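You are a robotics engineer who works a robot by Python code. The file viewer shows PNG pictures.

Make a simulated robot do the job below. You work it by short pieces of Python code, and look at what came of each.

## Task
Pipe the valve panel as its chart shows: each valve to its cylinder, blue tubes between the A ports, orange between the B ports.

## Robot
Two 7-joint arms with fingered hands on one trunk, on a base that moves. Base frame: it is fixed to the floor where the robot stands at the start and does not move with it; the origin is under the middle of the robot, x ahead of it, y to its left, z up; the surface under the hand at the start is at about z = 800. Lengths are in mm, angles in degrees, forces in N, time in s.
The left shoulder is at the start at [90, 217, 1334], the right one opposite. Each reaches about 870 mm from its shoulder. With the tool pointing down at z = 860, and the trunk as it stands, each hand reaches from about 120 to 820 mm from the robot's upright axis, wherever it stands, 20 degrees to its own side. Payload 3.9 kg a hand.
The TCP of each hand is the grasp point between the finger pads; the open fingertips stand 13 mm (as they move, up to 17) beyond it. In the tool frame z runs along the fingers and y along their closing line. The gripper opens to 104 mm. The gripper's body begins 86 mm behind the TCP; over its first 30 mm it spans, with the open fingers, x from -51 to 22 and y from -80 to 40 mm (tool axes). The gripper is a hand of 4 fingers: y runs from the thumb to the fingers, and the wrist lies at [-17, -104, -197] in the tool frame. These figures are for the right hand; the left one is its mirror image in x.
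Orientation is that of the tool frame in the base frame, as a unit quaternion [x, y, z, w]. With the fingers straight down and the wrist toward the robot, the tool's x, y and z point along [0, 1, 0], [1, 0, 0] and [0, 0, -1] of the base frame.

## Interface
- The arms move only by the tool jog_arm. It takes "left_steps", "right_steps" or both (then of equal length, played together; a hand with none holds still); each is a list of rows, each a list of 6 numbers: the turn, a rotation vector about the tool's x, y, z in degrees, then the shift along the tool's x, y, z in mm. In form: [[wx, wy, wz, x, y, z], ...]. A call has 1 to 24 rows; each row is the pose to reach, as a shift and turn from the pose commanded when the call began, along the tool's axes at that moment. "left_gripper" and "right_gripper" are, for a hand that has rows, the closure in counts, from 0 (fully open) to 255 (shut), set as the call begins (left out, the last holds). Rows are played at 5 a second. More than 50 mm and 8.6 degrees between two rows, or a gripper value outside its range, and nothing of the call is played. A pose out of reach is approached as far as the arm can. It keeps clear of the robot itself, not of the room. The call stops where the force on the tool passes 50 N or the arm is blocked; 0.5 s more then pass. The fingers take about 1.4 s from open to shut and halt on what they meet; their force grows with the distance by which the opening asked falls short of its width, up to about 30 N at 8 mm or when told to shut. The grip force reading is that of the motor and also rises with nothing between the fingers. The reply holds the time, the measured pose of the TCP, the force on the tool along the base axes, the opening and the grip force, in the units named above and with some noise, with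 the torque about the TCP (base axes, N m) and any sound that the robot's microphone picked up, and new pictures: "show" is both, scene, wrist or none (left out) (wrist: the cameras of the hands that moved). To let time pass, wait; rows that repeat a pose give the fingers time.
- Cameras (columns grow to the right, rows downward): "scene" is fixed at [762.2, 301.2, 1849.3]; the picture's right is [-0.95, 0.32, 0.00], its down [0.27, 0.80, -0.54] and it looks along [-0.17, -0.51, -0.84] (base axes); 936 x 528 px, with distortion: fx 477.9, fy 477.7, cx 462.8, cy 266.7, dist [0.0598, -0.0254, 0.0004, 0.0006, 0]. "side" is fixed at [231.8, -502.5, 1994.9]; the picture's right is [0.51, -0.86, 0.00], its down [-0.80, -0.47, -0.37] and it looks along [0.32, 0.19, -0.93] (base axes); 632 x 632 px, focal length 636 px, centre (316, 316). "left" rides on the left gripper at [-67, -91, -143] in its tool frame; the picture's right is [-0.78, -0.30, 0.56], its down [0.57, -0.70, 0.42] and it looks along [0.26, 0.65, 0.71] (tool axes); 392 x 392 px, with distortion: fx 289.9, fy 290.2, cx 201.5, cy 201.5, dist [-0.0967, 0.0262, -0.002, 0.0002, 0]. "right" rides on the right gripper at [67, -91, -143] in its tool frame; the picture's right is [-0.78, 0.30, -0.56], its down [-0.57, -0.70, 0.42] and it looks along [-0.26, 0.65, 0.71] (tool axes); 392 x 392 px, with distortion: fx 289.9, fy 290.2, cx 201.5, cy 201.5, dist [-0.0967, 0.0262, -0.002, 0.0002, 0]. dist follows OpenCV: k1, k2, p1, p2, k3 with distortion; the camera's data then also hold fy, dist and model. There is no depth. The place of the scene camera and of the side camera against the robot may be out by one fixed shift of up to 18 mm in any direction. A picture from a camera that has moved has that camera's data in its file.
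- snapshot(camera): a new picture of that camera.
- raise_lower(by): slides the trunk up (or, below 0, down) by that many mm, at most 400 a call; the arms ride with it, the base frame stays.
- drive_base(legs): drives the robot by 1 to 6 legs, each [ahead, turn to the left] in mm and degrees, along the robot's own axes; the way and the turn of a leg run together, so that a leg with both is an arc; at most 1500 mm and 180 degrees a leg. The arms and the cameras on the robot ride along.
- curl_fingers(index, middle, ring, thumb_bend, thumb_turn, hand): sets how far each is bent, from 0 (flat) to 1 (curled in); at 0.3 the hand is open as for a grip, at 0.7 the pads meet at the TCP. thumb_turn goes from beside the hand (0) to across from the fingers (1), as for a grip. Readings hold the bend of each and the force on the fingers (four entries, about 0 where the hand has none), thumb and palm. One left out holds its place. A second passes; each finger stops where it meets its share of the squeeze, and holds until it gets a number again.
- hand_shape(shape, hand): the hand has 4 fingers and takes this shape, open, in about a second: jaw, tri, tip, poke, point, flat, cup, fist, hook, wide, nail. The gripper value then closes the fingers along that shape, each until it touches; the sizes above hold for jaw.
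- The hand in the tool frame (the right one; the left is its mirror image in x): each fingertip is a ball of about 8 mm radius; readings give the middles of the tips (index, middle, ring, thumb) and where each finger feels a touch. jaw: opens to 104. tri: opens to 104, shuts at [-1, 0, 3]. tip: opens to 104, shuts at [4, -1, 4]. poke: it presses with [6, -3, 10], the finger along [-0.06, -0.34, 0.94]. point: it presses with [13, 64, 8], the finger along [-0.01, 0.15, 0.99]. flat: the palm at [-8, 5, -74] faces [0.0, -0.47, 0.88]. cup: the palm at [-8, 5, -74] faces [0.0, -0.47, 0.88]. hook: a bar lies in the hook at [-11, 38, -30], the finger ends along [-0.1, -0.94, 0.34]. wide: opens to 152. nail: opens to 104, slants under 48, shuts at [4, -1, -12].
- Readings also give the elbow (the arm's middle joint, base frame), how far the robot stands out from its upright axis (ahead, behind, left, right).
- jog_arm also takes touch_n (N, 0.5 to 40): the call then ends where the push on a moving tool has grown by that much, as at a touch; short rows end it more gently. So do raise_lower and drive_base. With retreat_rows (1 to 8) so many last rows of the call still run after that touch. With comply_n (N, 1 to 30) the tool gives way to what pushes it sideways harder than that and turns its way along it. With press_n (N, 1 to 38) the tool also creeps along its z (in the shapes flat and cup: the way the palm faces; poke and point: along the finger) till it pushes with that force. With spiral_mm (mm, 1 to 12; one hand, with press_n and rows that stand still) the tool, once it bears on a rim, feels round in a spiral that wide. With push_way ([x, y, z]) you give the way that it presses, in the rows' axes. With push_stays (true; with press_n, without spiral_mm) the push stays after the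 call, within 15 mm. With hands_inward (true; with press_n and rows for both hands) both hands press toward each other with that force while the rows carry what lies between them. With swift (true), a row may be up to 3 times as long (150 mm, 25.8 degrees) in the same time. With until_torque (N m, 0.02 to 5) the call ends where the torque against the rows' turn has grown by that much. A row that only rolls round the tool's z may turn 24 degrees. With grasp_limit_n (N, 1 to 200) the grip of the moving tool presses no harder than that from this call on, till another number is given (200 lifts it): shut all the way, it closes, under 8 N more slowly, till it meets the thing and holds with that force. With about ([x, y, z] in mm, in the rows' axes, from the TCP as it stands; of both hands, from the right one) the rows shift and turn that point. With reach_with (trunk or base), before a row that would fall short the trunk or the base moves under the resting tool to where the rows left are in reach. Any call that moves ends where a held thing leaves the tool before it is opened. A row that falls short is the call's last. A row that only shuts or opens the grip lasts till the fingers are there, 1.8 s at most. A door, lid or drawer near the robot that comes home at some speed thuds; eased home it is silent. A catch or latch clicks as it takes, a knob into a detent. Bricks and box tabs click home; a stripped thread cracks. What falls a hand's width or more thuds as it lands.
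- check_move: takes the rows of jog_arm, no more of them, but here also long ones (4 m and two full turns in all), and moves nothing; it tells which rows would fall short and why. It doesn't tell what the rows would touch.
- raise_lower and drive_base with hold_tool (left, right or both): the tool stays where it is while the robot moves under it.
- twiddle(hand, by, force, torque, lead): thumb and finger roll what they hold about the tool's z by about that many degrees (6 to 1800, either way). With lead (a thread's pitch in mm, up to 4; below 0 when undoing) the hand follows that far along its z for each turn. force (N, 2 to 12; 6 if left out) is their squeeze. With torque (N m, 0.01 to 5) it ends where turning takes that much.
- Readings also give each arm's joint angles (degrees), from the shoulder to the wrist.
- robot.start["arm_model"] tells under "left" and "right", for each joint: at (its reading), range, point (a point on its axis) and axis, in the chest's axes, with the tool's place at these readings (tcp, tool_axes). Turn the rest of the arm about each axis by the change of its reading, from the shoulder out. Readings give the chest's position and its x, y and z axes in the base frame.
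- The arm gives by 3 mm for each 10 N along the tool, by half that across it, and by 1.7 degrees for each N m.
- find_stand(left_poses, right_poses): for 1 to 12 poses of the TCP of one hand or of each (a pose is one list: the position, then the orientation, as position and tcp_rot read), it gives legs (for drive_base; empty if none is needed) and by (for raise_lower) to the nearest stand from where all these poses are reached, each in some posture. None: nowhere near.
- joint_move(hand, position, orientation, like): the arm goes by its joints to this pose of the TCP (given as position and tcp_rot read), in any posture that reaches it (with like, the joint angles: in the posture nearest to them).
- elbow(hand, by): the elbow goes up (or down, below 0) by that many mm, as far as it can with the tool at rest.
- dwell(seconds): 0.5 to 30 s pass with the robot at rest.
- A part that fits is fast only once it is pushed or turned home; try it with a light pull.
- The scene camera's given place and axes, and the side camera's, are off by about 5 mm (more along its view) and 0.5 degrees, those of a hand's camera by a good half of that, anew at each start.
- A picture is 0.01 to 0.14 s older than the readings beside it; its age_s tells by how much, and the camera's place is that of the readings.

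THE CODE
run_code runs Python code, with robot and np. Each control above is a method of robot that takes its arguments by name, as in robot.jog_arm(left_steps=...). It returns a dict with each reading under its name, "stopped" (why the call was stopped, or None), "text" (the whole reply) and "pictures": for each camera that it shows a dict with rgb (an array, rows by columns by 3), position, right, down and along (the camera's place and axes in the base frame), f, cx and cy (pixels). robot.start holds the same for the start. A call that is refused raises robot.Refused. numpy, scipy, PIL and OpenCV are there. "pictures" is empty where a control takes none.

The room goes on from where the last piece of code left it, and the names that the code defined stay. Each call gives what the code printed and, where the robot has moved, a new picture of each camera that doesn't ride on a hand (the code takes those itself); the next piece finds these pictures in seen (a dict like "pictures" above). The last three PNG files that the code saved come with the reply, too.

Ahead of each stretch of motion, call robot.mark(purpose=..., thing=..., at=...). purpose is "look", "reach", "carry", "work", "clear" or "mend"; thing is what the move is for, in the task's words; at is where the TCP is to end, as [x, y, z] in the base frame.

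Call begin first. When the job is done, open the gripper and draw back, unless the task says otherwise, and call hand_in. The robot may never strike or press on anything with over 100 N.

Request:
begin()

```text
The code runs in /workdir/runs/start0.
t: 0.0
left_position: [587.9, -3.1, 1288.6]
left_tcp_rot: [0.706, 0.708, 0.001, -0.001]
left_ft_force: [0.1, -0.4, -0.8]
left_wrist_torque: [0.02, 0.02, 0.02]
left_gripper_width: 103.6
left_grip_force: 0.1
left_shape: jaw
left_bend: [0.3, 0.3, 0.3, 0.3, 0.98]
left_finger forces: [0.0, 0.1, 0.1, 0.1, 0.0, 0.1]
left_fingertips: [[-12.6, 59.3, 3.6], [11.6, 59.9, 4.4], [34.8, 60.1, 0.6], [0.3, -60.2, 1.1]]
left_joint angles: [93.8, 48.4, -65.4, 107.7, 68.7, -90.1, 78.2]
left_elbow: [351.7, 329.3, 1399.4]
right_position: [328.8, -414.5, 1279.4]
right_tcp_rot: [0.708, 0.707, -0.001, 0.0]
right_ft_force: [0.9, -0.1, -0.5]
right_wrist_torque: [0.03, -0.01, 0.0]
right_gripper_width: 103.7
right_grip_force: 0.0
right_shape: jaw
right_bend: [0.3, 0.3, 0.3, 0.3, 0.98]
right_finger forces: [0.0, 0.1, 0.1, 0.0, 0.0, 0.0]
right_fingertips: [[11.8, 59.0, 3.7], [-10.8, 59.6, 3.9], [-34.9, 58.9, -0.1], [0.8, -59.7, 1.1]]
right_joint angles: [-41.0, 65.5, 78.3, 143.8, 96.2, -90.6, 23.6]
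right_elbow: [-52.7, -484.6, 1261.4]
trunk travel left (down, up): [-766.0, 174.0]
robot x, y, heading: [2.9, 2.1, -0.0]
stands out: [664.0, 235.0, 389.0, 552.0]
chest position: [0.9, -0.1, 1312.1]
chest axes: [[1.0, 0.0, -0.0001], [0.0, 1.0, 0.0001], [0.0001, -0.0001, 1.0]]
at 0 s; pictures: scene, side
```

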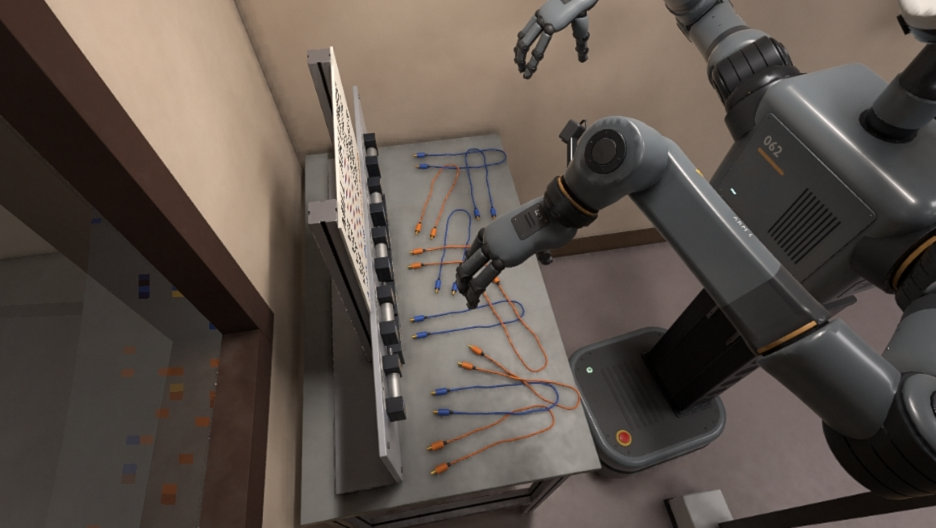

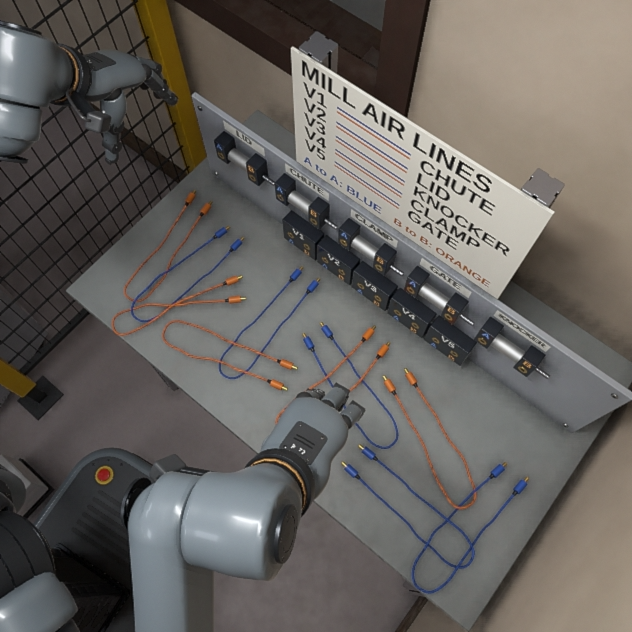

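```python
import numpy as np, cv2, json
from PIL import Image
print(robot.start.keys())
for k,v in robot.start.items():
    if k not in('pictures','text'): print(k, v)
for k,p in robot.start['pictures'].items():
    print(k,{a:b for a,b in p.items() if a!='rgb'})
print([m for m in dir(robot) if not m.startswith('_')])
def save(img,name,scale=1,crop=None):
    if crop: img=img[crop[1]:crop[3],crop[0]:crop[2]]
    if scale!=1: img=cv2.resize(img,None,fx=scale,fy=scale,interpolation=cv2.INTER_CUBIC)
    Image.fromarray(img).save(name)
save(robot.start['pictures']['side']['rgb'],'a.png',3,(180,30,632,420))
save(robot.start['pictures']['scene']['rgb'],'b.png',3,(290,110,620,510))
```

```text
dict_keys(['stopped', 'text', 't', 'left_position', 'left_tcp_rot', 'left_ft_force', 'left_wrist_torque', 'left_gripper_width', 'left_grip_force', 'left_shape', 'left_bend', 'left_finger forces', 'left_fingertips', 'left_joint angles', 'left_elbow', 'right_position', 'right_tcp_rot', 'right_ft_force', 'right_wrist_torque', 'right_gripper_width', 'right_grip_force', 'right_shape', 'right_bend', 'right_finger forces', 'right_fingertips', 'right_joint angles', 'right_elbow', 'trunk travel left (down, up)', 'robot x, y, heading', 'stands out', 'chest position', 'chest axes', 'pictures', 'arm_model'])
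stopped None
t 0.0
left_position [587.9, -3.1, 1288.6]
left_tcp_rot [0.706, 0.708, 0.001, -0.001]
left_ft_force [0.1, -0.4, -0.8]
left_wrist_torque [0.02, 0.02, 0.02]
left_gripper_width 103.6
left_grip_force 0.1
left_shape jaw
left_bend [0.3, 0.3, 0.3, 0.3, 0.98]
left_finger forces [0.0, 0.1, 0.1, 0.1, 0.0, 0.1]
left_fingertips [[-12.6, 59.3, 3.6], [11.6, 59.9, 4.4], [34.8, 60.1, 0.6], [0.3, -60.2, 1.1]]
left_joint angles [93.8, 48.4, -65.4, 107.7, 68.7, -90.1, 78.2]
left_elbow [351.7, 329.3, 1399.4]
right_position [328.8, -414.5, 1279.4]
right_tcp_rot [0.708, 0.707, -0.001, 0.0]
right_ft_force [0.9, -0.1, -0.5]
right_wrist_torque [0.03, -0.01, 0.0]
right_gripper_width 103.7
right_grip_force 0.0
right_shape jaw
right_bend [0.3, 0.3, 0.3, 0.3, 0.98]
right_finger forces [0.0, 0.1, 0.1, 0.0, 0.0, 0.0]
right_fingertips [[11.8, 59.0, 3.7], [-10.8, 59.6, 3.9], [-34.9, 58.9, -0.1], [0.8, -59.7, 1.1]]
right_joint angles [-41.0, 65.5, 78.3, 143.8, 96.2, -90.6, 23.6]
right_elbow [-52.7, -484.6, 1261.4]
trunk travel left (down, up) [-766.0, 174.0]
robot x, y, heading [2.9, 2.1, -0.0]
stands out [664.0, 235.0, 389.0, 552.0]
chest position [0.9, -0.1, 1312.1]
chest axes [[1.0, 0.0, -0.0001], [0.0, 1.0, 0.0001], [0.0001, -0.0001, 1.0]]
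arm_model {'left': {'at': [93.85, 48.44, -65.44, 107.66, 68.67, -90.07, 78.25], 'range': [[-66.0, 170.0], [-23.0, 147.0], [-147.0, 147.0], [2.0, 144.0], [-164.0, 164.0], [-115.0, 115.0], [-172.0, 172.0]], 'point': [[69.8, 153.7, 0.1], [90.3, 216.7, 21.0], [164.3, 258.3, 39.1], [350.2, 329.1, 87.1], [396.2, 228.0, 108.3], [482.1, 13.8, 173.4], [515.2, 13.8, 129.5]], 'axis': [[0.0, -0.9554, -0.2954], [-0.0672, -0.2947, 0.9532], [-0.853, -0.4786, -0.2082], [0.2763, -0.0757, -0.9581], [-0.1632, 0.9787, -0.1244], [-0.7817, -0.2052, -0.5889], [-0.6017, 0.0, 0.7987]], 'slides': [False, False, False, False, False, False, False], 'tcp': [586.5, -3.0, -23.2], 'tool_axes': [[-0.0012, 1.0, -0.0009], [1.0, 0.0012, -0.0002], [-0.0002, -0.0009, -1.0]]}, 'right': {'at': [-41.01, 65.45, 78.32, 143.81, 96.21, -90.56, 23.6], 'range': [[-66.0, 170.0], [-23.0, 147.0], [-147.0, 147.0], [2.0, 144.0], [-164.0, 164.0], [-115.0, 115.0], [-172.0, 172.0]], 'point': [[69.8, -153.4, 0.1], [56.3, -221.4, 4.9], [18.4, -296.1, -17.6], [-51.1, -485.3, -52.4], [35.6, -468.8, 18.3], [223.5, -432.4, 162.7], [256.6, -432.4, 118.8]], 'axis': [[0.0, -0.9553, 0.2956], [-0.7547, 0.194, 0.6267], [-0.4368, -0.8614, -0.2594], [-0.6399, 0.0949, 0.7625], [0.7258, 0.4006, 0.5593], [0.3201, -0.9163, 0.2408], [0.6018, 0.0004, -0.7987]], 'slides': [False, False, False, False, False, False, False], 'tcp': [327.9, -415.5, -33.8], 'tool_axes': [[-0.0004, 1.0, 0.0001], [1.0, 0.0004, 0.0], [0.0, 0.0001, -1.0]]}}
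scene {'position': array([ 762.2,  301.2, 1849.3]), 'right': array([-0.9471,  0.3211,  0.    ]), 'down': array([ 0.2706,  0.7982, -0.5381]), 'along': array([-0.1728, -0.5096, -0.8429]), 'f': 477.9, 'cx': 462.8, 'cy': 266.7, 'fy': 477.7, 'dist': array([ 0.0598, -0.0254,  0.0004,  0.0006,  0.    ]), 'model': 'radial', 'age_s': 0.072}
right {'position': array([ 238.2, -349.3, 1421.9]), 'right': array([ 0.2977, -0.7754,  0.5568]), 'down': array([-0.7011, -0.5735, -0.4238]), 'along': array([ 0.648 , -0.2642, -0.7144]), 'f': 289.9, 'cx': 201.5, 'cy': 201.5, 'fy': 290.2, 'dist': array([-0.0967,  0.0262, -0.002 ,  0.0002,  0.    ]), 'model': 'radial', 'age_s': 0.017}
left {'position': array([ 497. ,  -70.1, 1432.5]), 'right': array([-0.2942, -0.7766, -0.557 ]), 'down': array([-0.7017,  0.5712, -0.4258]), 'along': array([ 0.6489,  0.2656, -0.7131]), 'f': 289.9, 'cx': 201.5, 'cy': 201.5, 'fy': 290.2, 'dist': array([-0.0967,  0.0262, -0.002 ,  0.0002,  0.    ]), 'model': 'radial', 'age_s': 0.019}
side {'position': array([ 231.8, -502.5, 1994.9]), 'right': array([ 0.5111, -0.8595,  0.    ]), 'down': array([-0.7975, -0.4742, -0.373 ]), 'along': array([ 0.3206,  0.1906, -0.9278]), 'f': 636.0, 'cx': 316.0, 'cy': 316.0, 'age_s': 0.106}
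['Refused', 'start']
at 0 s; pictures: a.png, b.png
```

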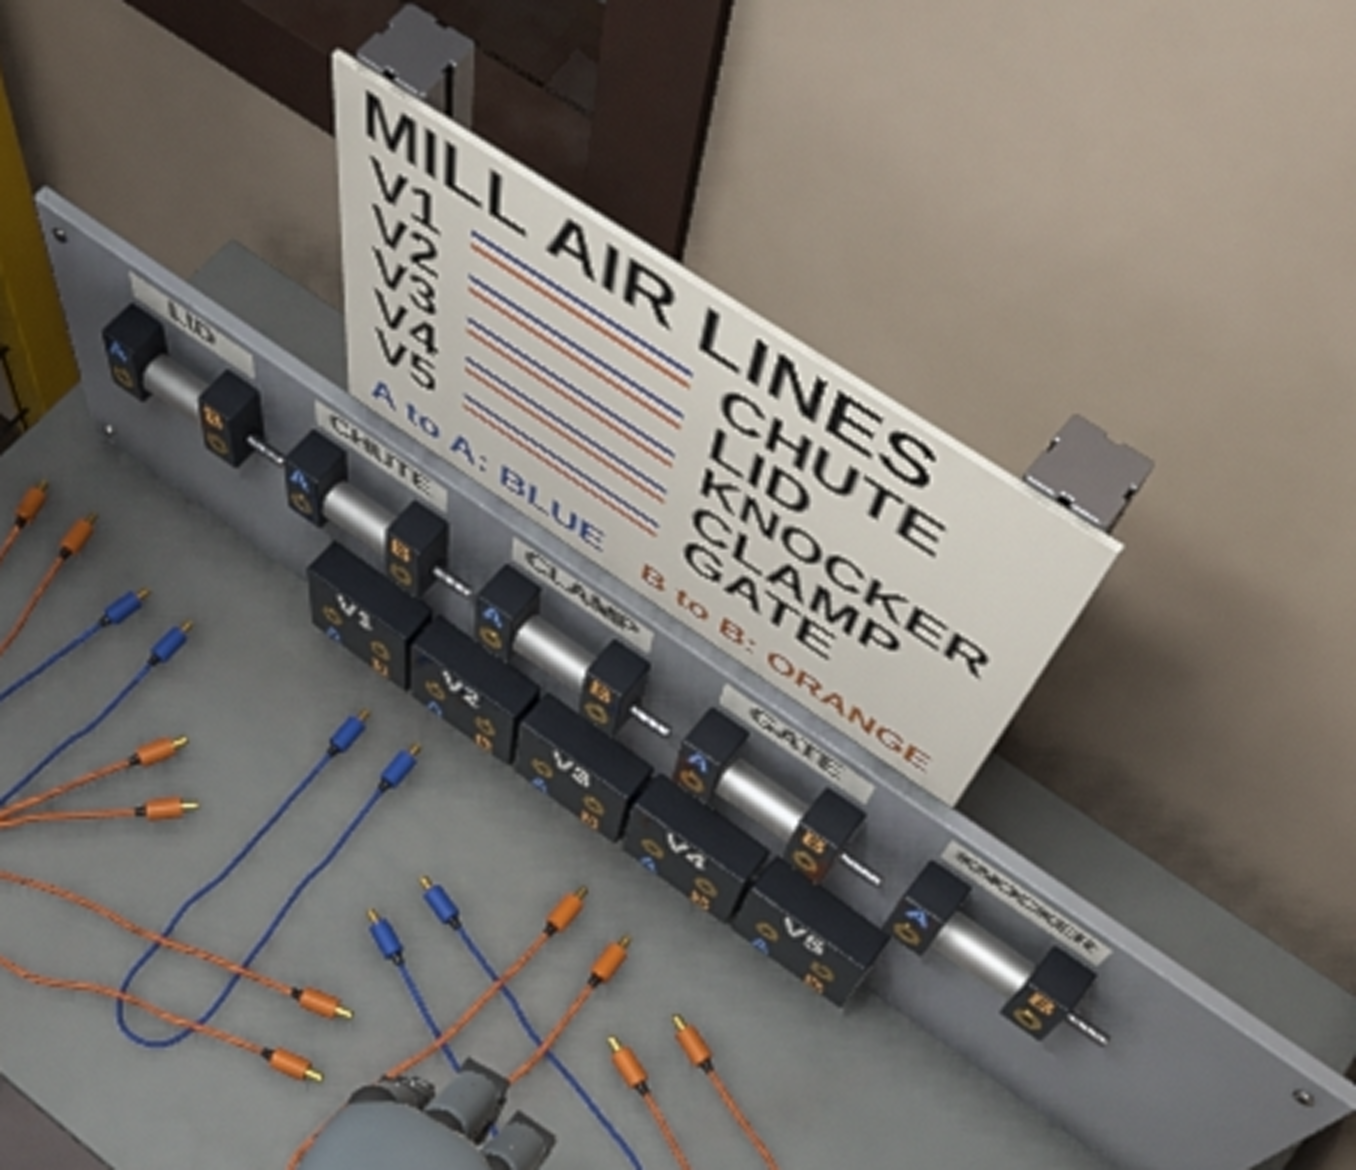

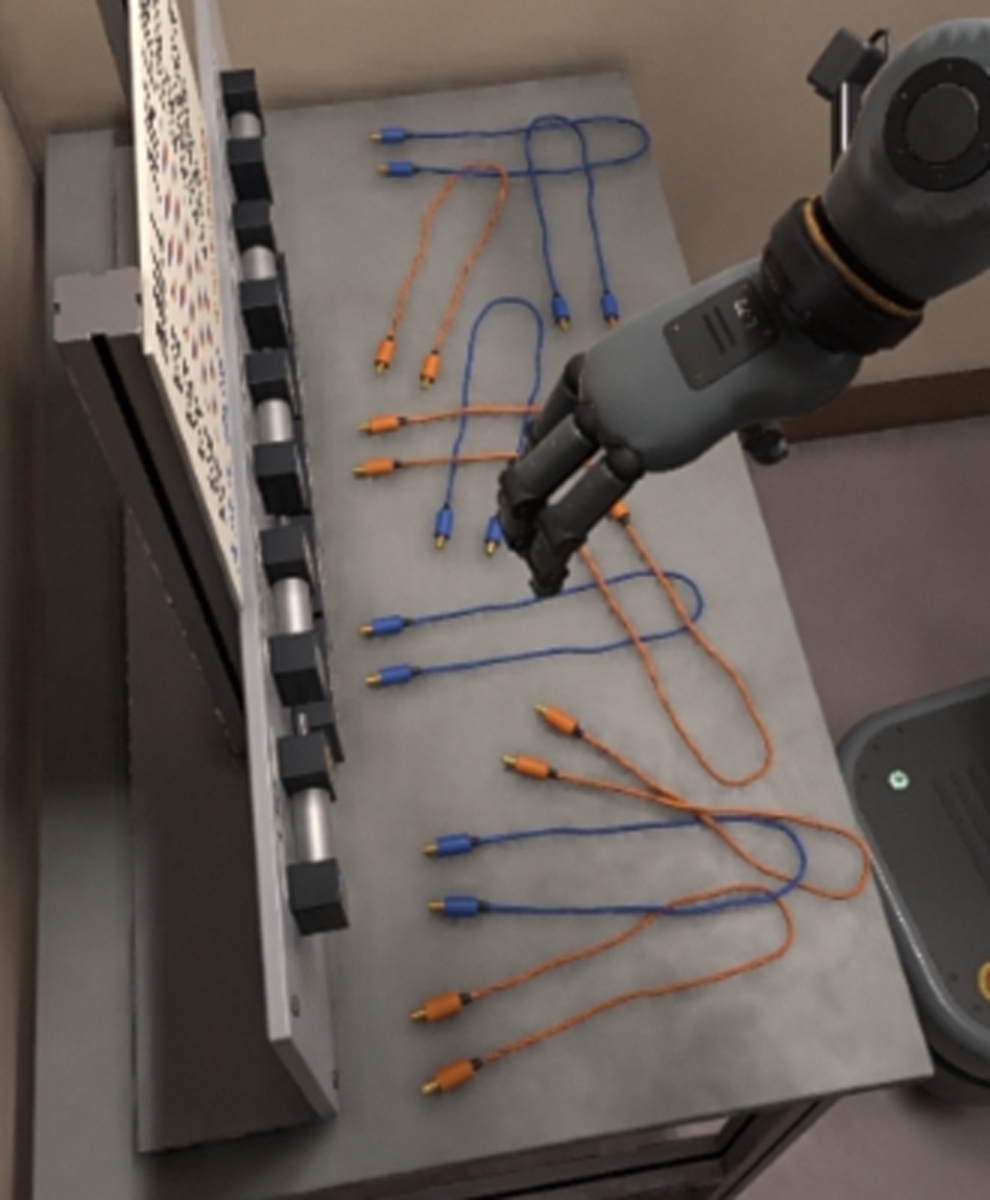

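```python
def snap(c,n=1):
    ims=[]
    for i in range(n):
        r=robot.snapshot(camera=c)
        p=r['pictures'][c]; ims.append(p['rgb'].astype(np.float32))
    p=dict(p); p['avg']=np.mean(ims,0); p['rgb']=np.clip(p['avg']+.5,0,255).astype(np.uint8)
    return p
S0={c:snap(c,6) for c in['side','scene','left','right']}
r=robot.snapshot(camera='left'); print({k:v for k,v in r.items() if k!='pictures'})
save(np.hstack([S0['left']['rgb'],S0['right']['rgb']]),'a.png',2)
save(S0['side']['rgb'],'b.png',3,(50,160,560,632))
save(S0['side']['rgb'],'c.png',5,(280,40,560,300))
```

```text
{'stopped': None, 'text': 'taken', 'taken': ''}
at 0 s; pictures: a.png, b.png, c.png
```

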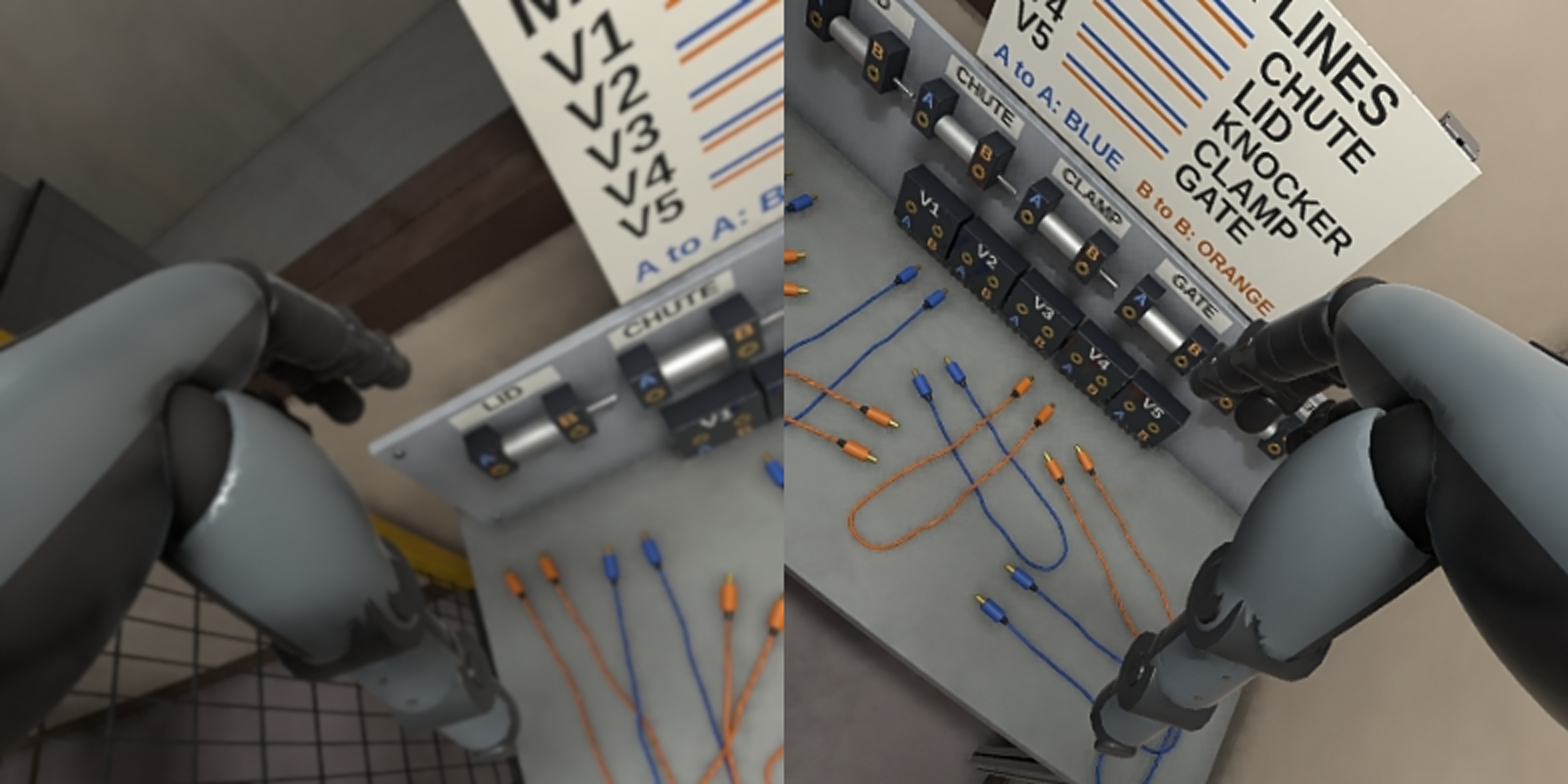

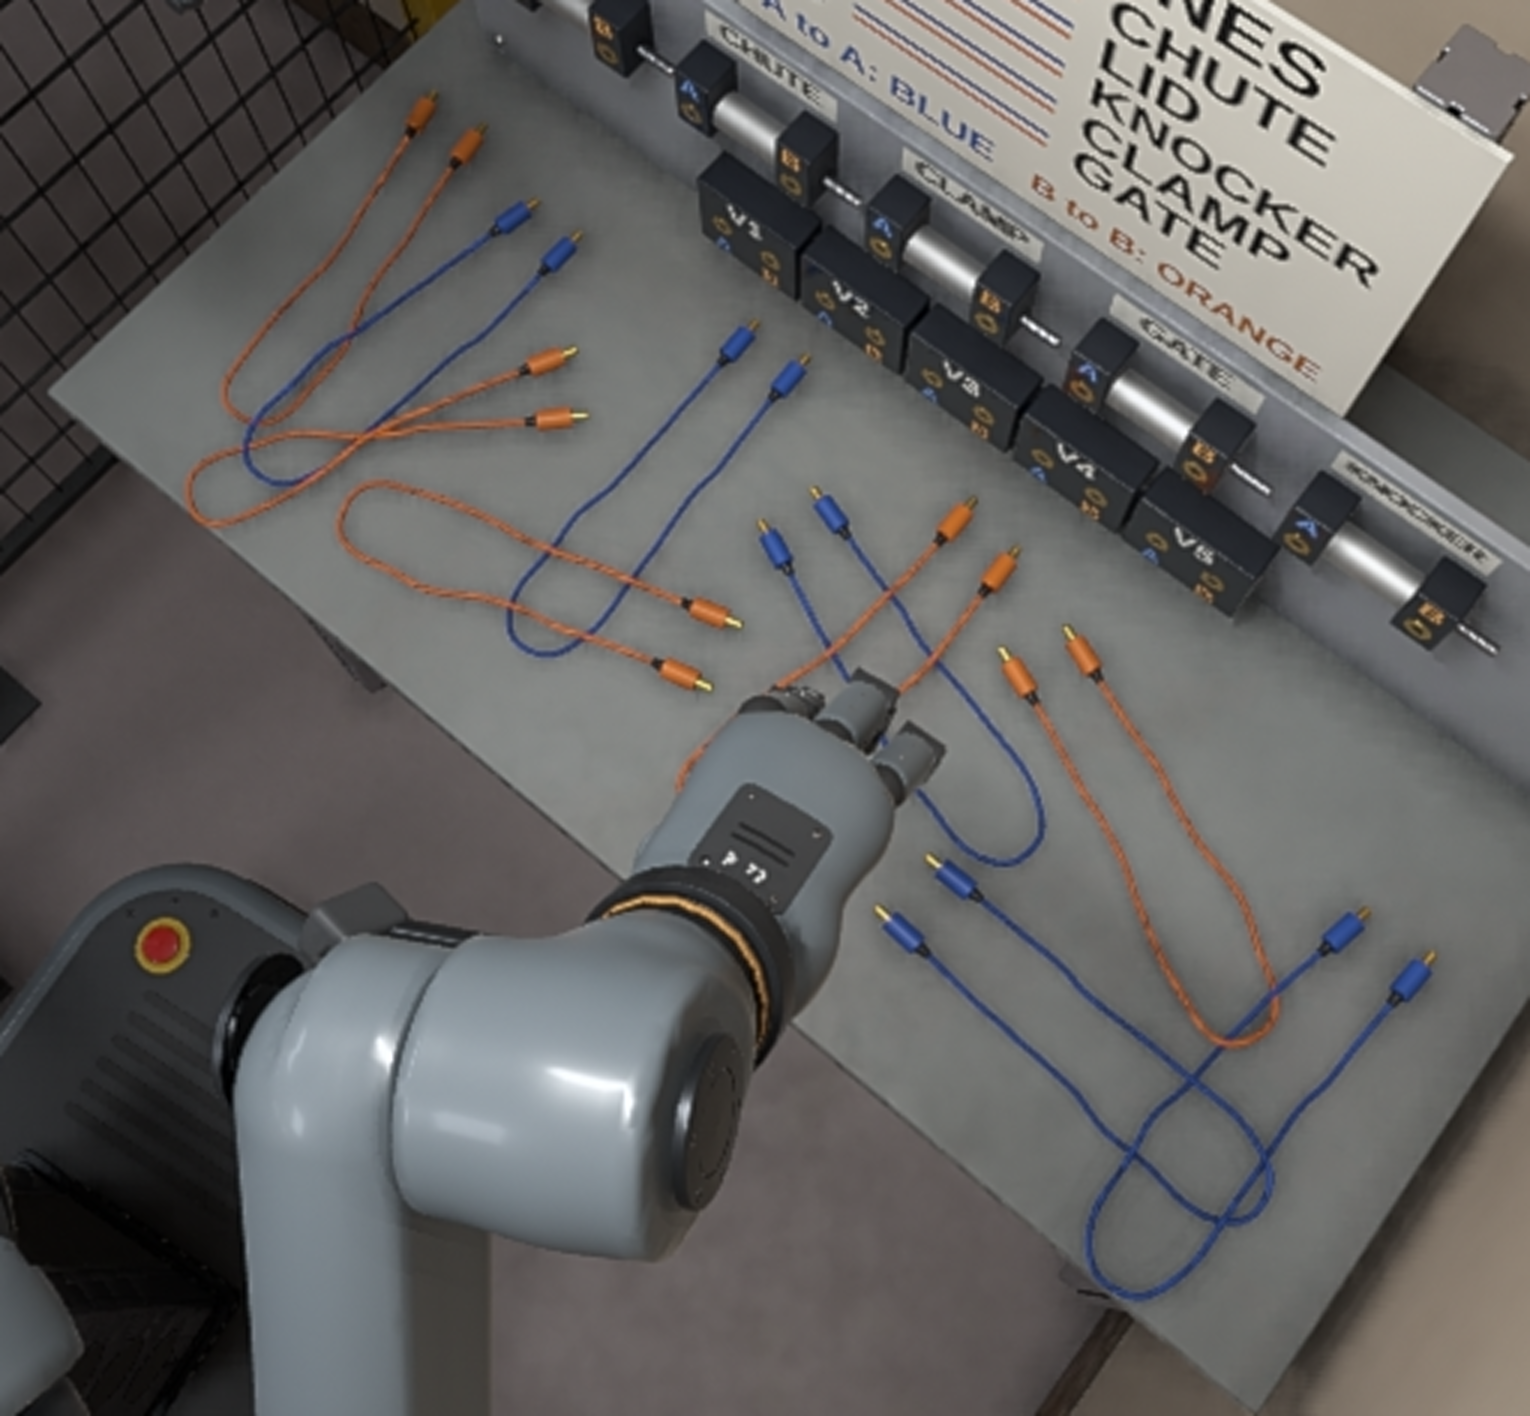

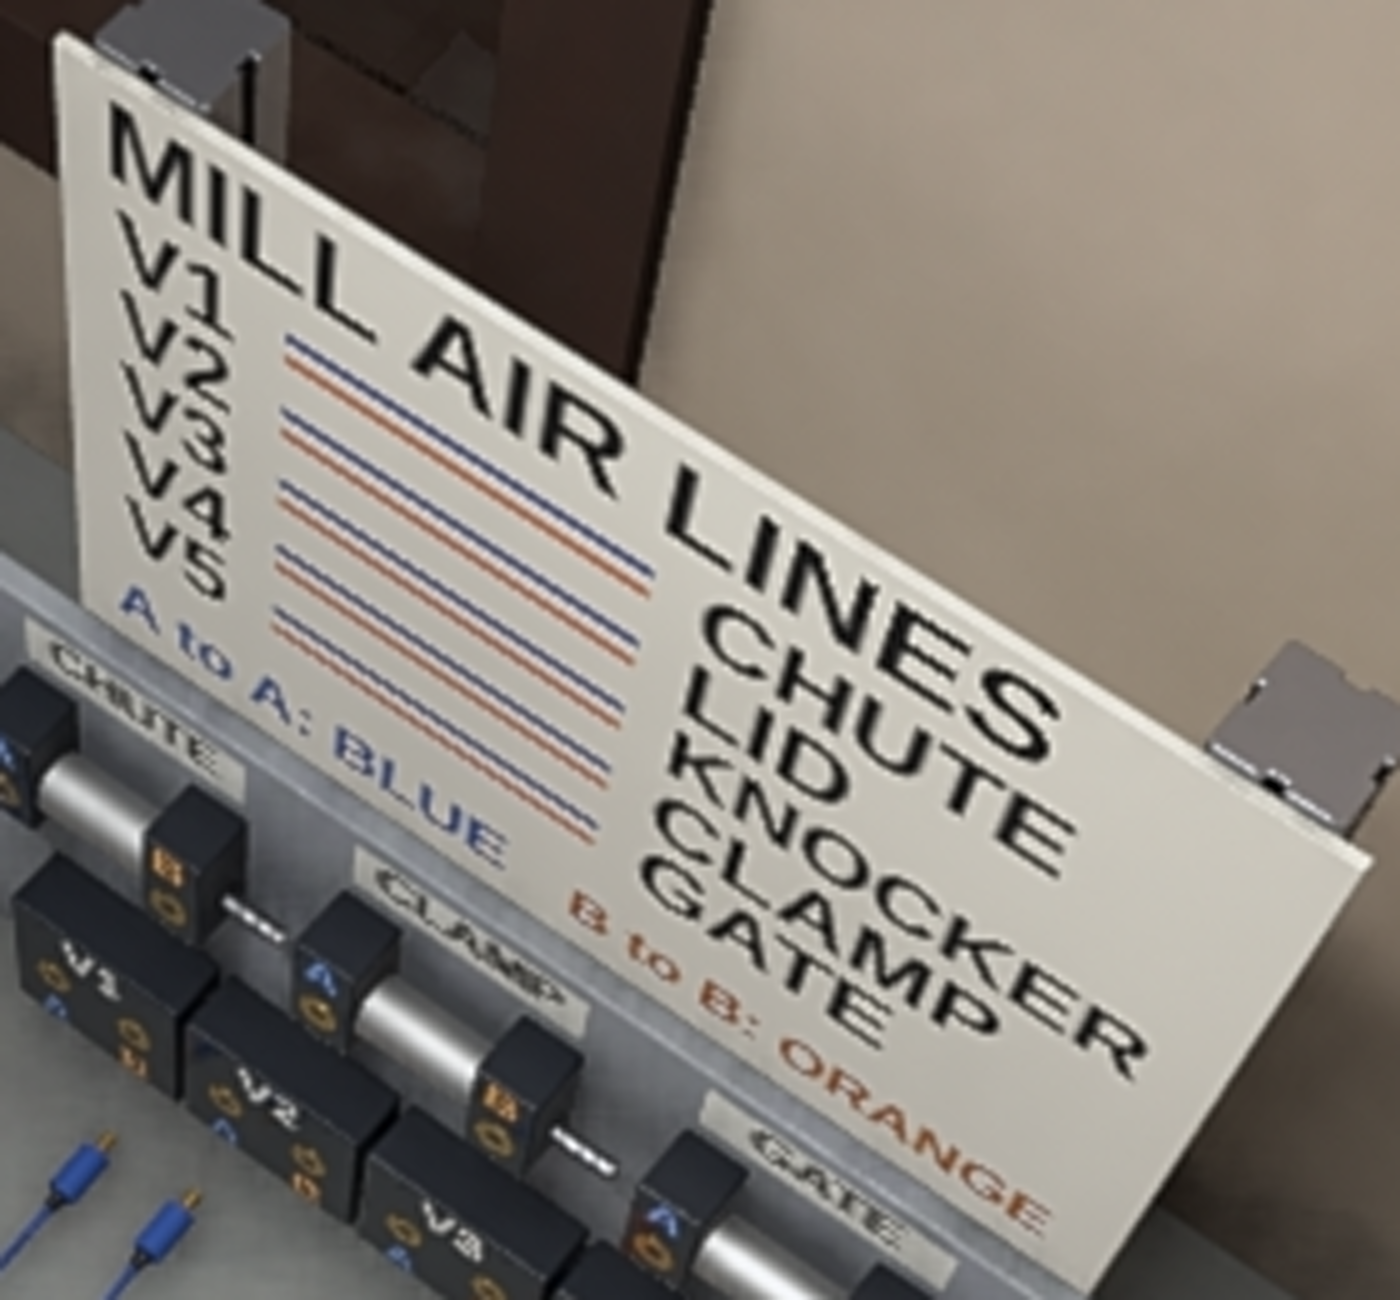

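```python
from scipy.spatial.transform import Rotation as Rot
from scipy.optimize import least_squares
from scipy import ndimage as ndi
def camR(p):
    M=np.array([p['right'],p['down'],p['along']],float).T
    u,s,vt=np.linalg.svd(M); return u@vt
def proj(p,X):
    X=np.atleast_2d(X).astype(float)
    c=(X-p['position'])@camR(p)
    x=c[:,0]/c[:,2]; y=c[:,1]/c[:,2]
    d=p.get('dist',None)
    if d is not None:
        k1,k2,p1,p2,k3=d; r2=x*x+y*y; f=1+k1*r2+k2*r2*r2+k3*r2**3
        x,y=x*f+2*p1*x*y+p2*(r2+2*x*x), y*f+p1*(r2+2*y*y)+2*p2*x*y
    return np.c_[p['f']*x+p['cx'],p.get('fy',p['f'])*y+p['cy']]
def ray(p,uv):
    uv=np.atleast_2d(uv).astype(float)
    K=np.array([[p['f'],0,p['cx']],[0,p.get('fy',p['f']),p['cy']],[0,0,1]])
    d=p.get('dist',np.zeros(5))
    n=cv2.undistortPointsIter(uv.reshape(-1,1,2),K,np.array(d,float),None,None,(cv2.TERM_CRITERIA_COUNT|cv2.TERM_CRITERIA_EPS,50,1e-9)).reshape(-1,2)
    v=np.c_[n,np.ones(len(n))]@camR(p).T
    return v/np.linalg.norm(v,axis=1)[:,None]
def onz(p,uv,z):
    v=ray(p,uv); t=(z-p['position'][2])/v[:,2]; return p['position']+v*t[:,None]
def onplane(p,uv,P0,n):
    v=ray(p,uv); t=((np.array(P0)-p['position'])@n)/(v@n); return p['position']+v*t[:,None]
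def tri(obs):
    A=np.zeros((3,3));b=np.zeros(3)
    for p,uv in obs:
        v=ray(p,uv)[0]; M=np.eye(3)-np.outer(v,v); A+=M; b+=M@p['position']
    return np.linalg.solve(A,b)
def blobs(p,rad=2.2,sc=4):
    im=cv2.resize(p['avg'],None,fx=sc,fy=sc,interpolation=cv2.INTER_CUBIC)
    R,G,B=im[...,0],im[...,1],im[...,2]
    out=[]
    for col,m in(('o',(R-G>38)&(R-B>55)),('b',(B-R>38)&(B-G>20))):
        k=int(rad*sc); se=cv2.getStructuringElement(cv2.MORPH_ELLIPSE,(2*k+1,2*k+1))
        mo=cv2.morphologyEx(m.astype(np.uint8),cv2.MORPH_OPEN,se)
        n,lab,st,ce=cv2.connectedComponentsWithStats(mo)
        for i in range(1,n):
            out.append((col,(ce[i]+.5)/sc-.5,st[i,4]/sc/sc))
    return out
BL={}
for c in S0:
    BL[c]=blobs(S0[c])
    print(c)
    for col,uv,a in BL[c]:
        print('  ',col,uv.round(1),round(a),onz(S0[c],uv,807)[0].round(0))
```

```text
side
   o [189.9 197.2] 47 [742. 120. 807.]
   o [205.2 208.1] 54 [736.  76. 807.]
   o [231.4 280. ] 74 [622. -68. 807.]
   o [234.1 299. ] 75 [589. -96. 807.]
   o [179.4 302.8] 30 [525.  -5. 807.]
   o [368.  333.4] 81 [ 663. -366.  807.]
   o [382.5 350. ] 84 [ 647. -408.  807.]
   o [285.9 363.7] 85 [ 526. -259.  807.]
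   o [410.6 377.9] 86 [ 625. -482.  807.]
   o [389.2 385.1] 88 [ 591. -453.  807.]
   o [275.9 384. ] 85 [ 481. -264.  807.]
   o [103.  474.4] 140 [175. -83. 807.]
   b [220.2 232.2] 63 [703.  15. 807.]
   b [235.8 244.2] 64 [696. -30. 807.]
   b [295.3 274. ] 69 [ 701. -174.  807.]
   b [312.2 285.6] 73 [ 696. -217.  807.]
   b [326.4 330.8] 77 [ 626. -293.  807.]
   b [308.1 342.4] 79 [ 586. -274.  807.]
   b [368.4 453.1] 87 [ 457. -482.  807.]
   b [497.3 470.1] 97 [ 550. -700.  807.]
   b [351.  470.7] 87 [ 412. -470.  807.]
   b [519.8 486. ] 101 [ 545. -747.  807.]
   b [447.  519.6] 14 [ 425. -659.  807.]
scene
   o [418.1 226.8] 46 [ 622. -491.  807.]
   o [433.1 231.8] 46 [ 589. -461.  807.]
   o [417.4 250.7] 54 [ 646. -415.  807.]
   o [415.7 264.9] 52 [ 662. -373.  807.]
   o [496.1 279.5] 25 [ 481. -265.  807.]
   o [476.3 349.6] 67 [ 592. -102.  807.]
   o [214.1 362.5] 29 [1164. -266.  807.]
   o [466.8 364.9] 67 [625. -74. 807.]
   o [512.5 375.6] 43 [536. -17. 807.]
   o [202.4 421.2] 61 [1194. -139.  807.]
   o [624. 437.] 121 [366. 178. 807.]
   o [436.8 444.9] 83 [741.  69. 807.]
   o [440.9 467.5] 82 [745. 114. 807.]
   b [423.4 165.6] 26 [ 545. -706.  807.]
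   b [492.7 211. ] 24 [ 410. -477.  807.]
   b [476.3 212.2] 21 [ 455. -488.  807.]
   b [437.7 283.4] 36 [ 625. -302.  807.]
   b [454.5 286.7] 22 [ 588. -279.  807.]
   b [418.8 317.7] 44 [ 696. -224.  807.]
   b [421.7 334.3] 45 [ 702. -180.  807.]
   b [441.1 390.9] 51 [699. -36. 807.]
   b [443.5 411.4] 48 [707.   9. 807.]
left
   o [335.5   1.1] 20 [1439. -563.  807.]
   o [385.1   1.1] 20 [1276. -620.  807.]
   o [273.9 283.8] 55 [735.  79. 807.]
   o [256.7 291.6] 49 [740. 124. 807.]
   o [364.  298.3] 106 [620. -64. 807.]
   o [388.3 307.5] 94 [586. -90. 807.]
   o [364.5 364. ] 64 [524.  -2. 807.]
   o [362.8 375.7] 21 [509.  12. 807.]
   b [371.8   0.6] 10 [1318. -608.  807.]
   b [390.2  97.3] 11 [ 974. -391.  807.]
   b [387.6 235.8] 80 [ 698. -170.  807.]
   b [325.4 275.6] 72 [694. -26. 807.]
   b [305. 283.] 65 [702.  18. 807.]
right
   o [  2.5 127.5] 35 [619. -75. 807.]
   o [  2.8 144.1] 40 [ 585. -103.  807.]
   o [119.1 192.5] 43 [ 656. -367.  807.]
   o [130.  206.6] 45 [ 640. -408.  807.]
   o [ 46.8 207.6] 75 [ 518. -261.  807.]
   o [ 35.7 224.6] 82 [ 474. -266.  807.]
   o [150.3 229.9] 49 [ 617. -481.  807.]
   o [134.9 234.1] 54 [ 583. -453.  807.]
   b [  8.3 100.6] 53 [688. -33. 807.]
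   b [ 61.2 136.6] 49 [ 692. -176.  807.]
   b [ 75.2 148.6] 47 [ 688. -219.  807.]
   b [ 85.3 185.6] 57 [ 617. -294.  807.]
   b [ 68.6 192.2] 62 [ 578. -274.  807.]
   b [119.  288.9] 63 [ 450. -481.  807.]
   b [104.4 305. ] 72 [ 406. -470.  807.]
at 0 s; pictures: none, as the robot has not moved
```

```python
def zoom(p,crop,sc,name=None,pts=None,gamma=1.0,grid=10,key='avg'):
    img=p[key] if key in p else p['rgb'].astype(np.float32)
    x0,y0,x1,y1=[int(v) for v in crop]
    M=np.array([[sc,0,-x0*sc],[0,sc,-y0*sc]],np.float32)
    im=cv2.warpAffine(img,M,((x1-x0)*sc,(y1-y0)*sc),flags=cv2.INTER_CUBIC)
    im=(255*(np.clip(im,0,255)/255)**gamma).astype(np.uint8).copy()
    if grid:
        for x in range((x0//grid+1)*grid,x1,grid):
            cv2.line(im,((x-x0)*sc,0),((x-x0)*sc,8),(255,255,0),1)
            if x%(2*grid)==0: cv2.putText(im,str(x),((x-x0)*sc-12,22),0,.45,(255,255,0),1)
        for y in range((y0//grid+1)*grid,y1,grid):
            cv2.line(im,(0,(y-y0)*sc),(8,(y-y0)*sc),(255,255,0),1)
            if y%(2*grid)==0: cv2.putText(im,str(y),(10,(y-y0)*sc+4),0,.45,(255,255,0),1)
    if pts is not None:
        for q in np.atleast_2d(pts):
            if np.all(np.abs(q)<1e4):
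                cv2.drawMarker(im,(int(round((q[0]-x0)*sc)),int(round((q[1]-y0)*sc))),(0,255,0),cv2.MARKER_CROSS,7,1)
    if name: Image.fromarray(im).save(name)
    return im
zoom(S0['right'],(0,0,270,240),6,'a.png',gamma=.7)
zoom(S0['side'],(200,130,560,390),5,'b.png',gamma=.7)
zoom(S0['left'],(180,130,392,270),6,'c.png',gamma=.7);
```

```text
at 0 s; pictures: a.png, b.png, c.png
```

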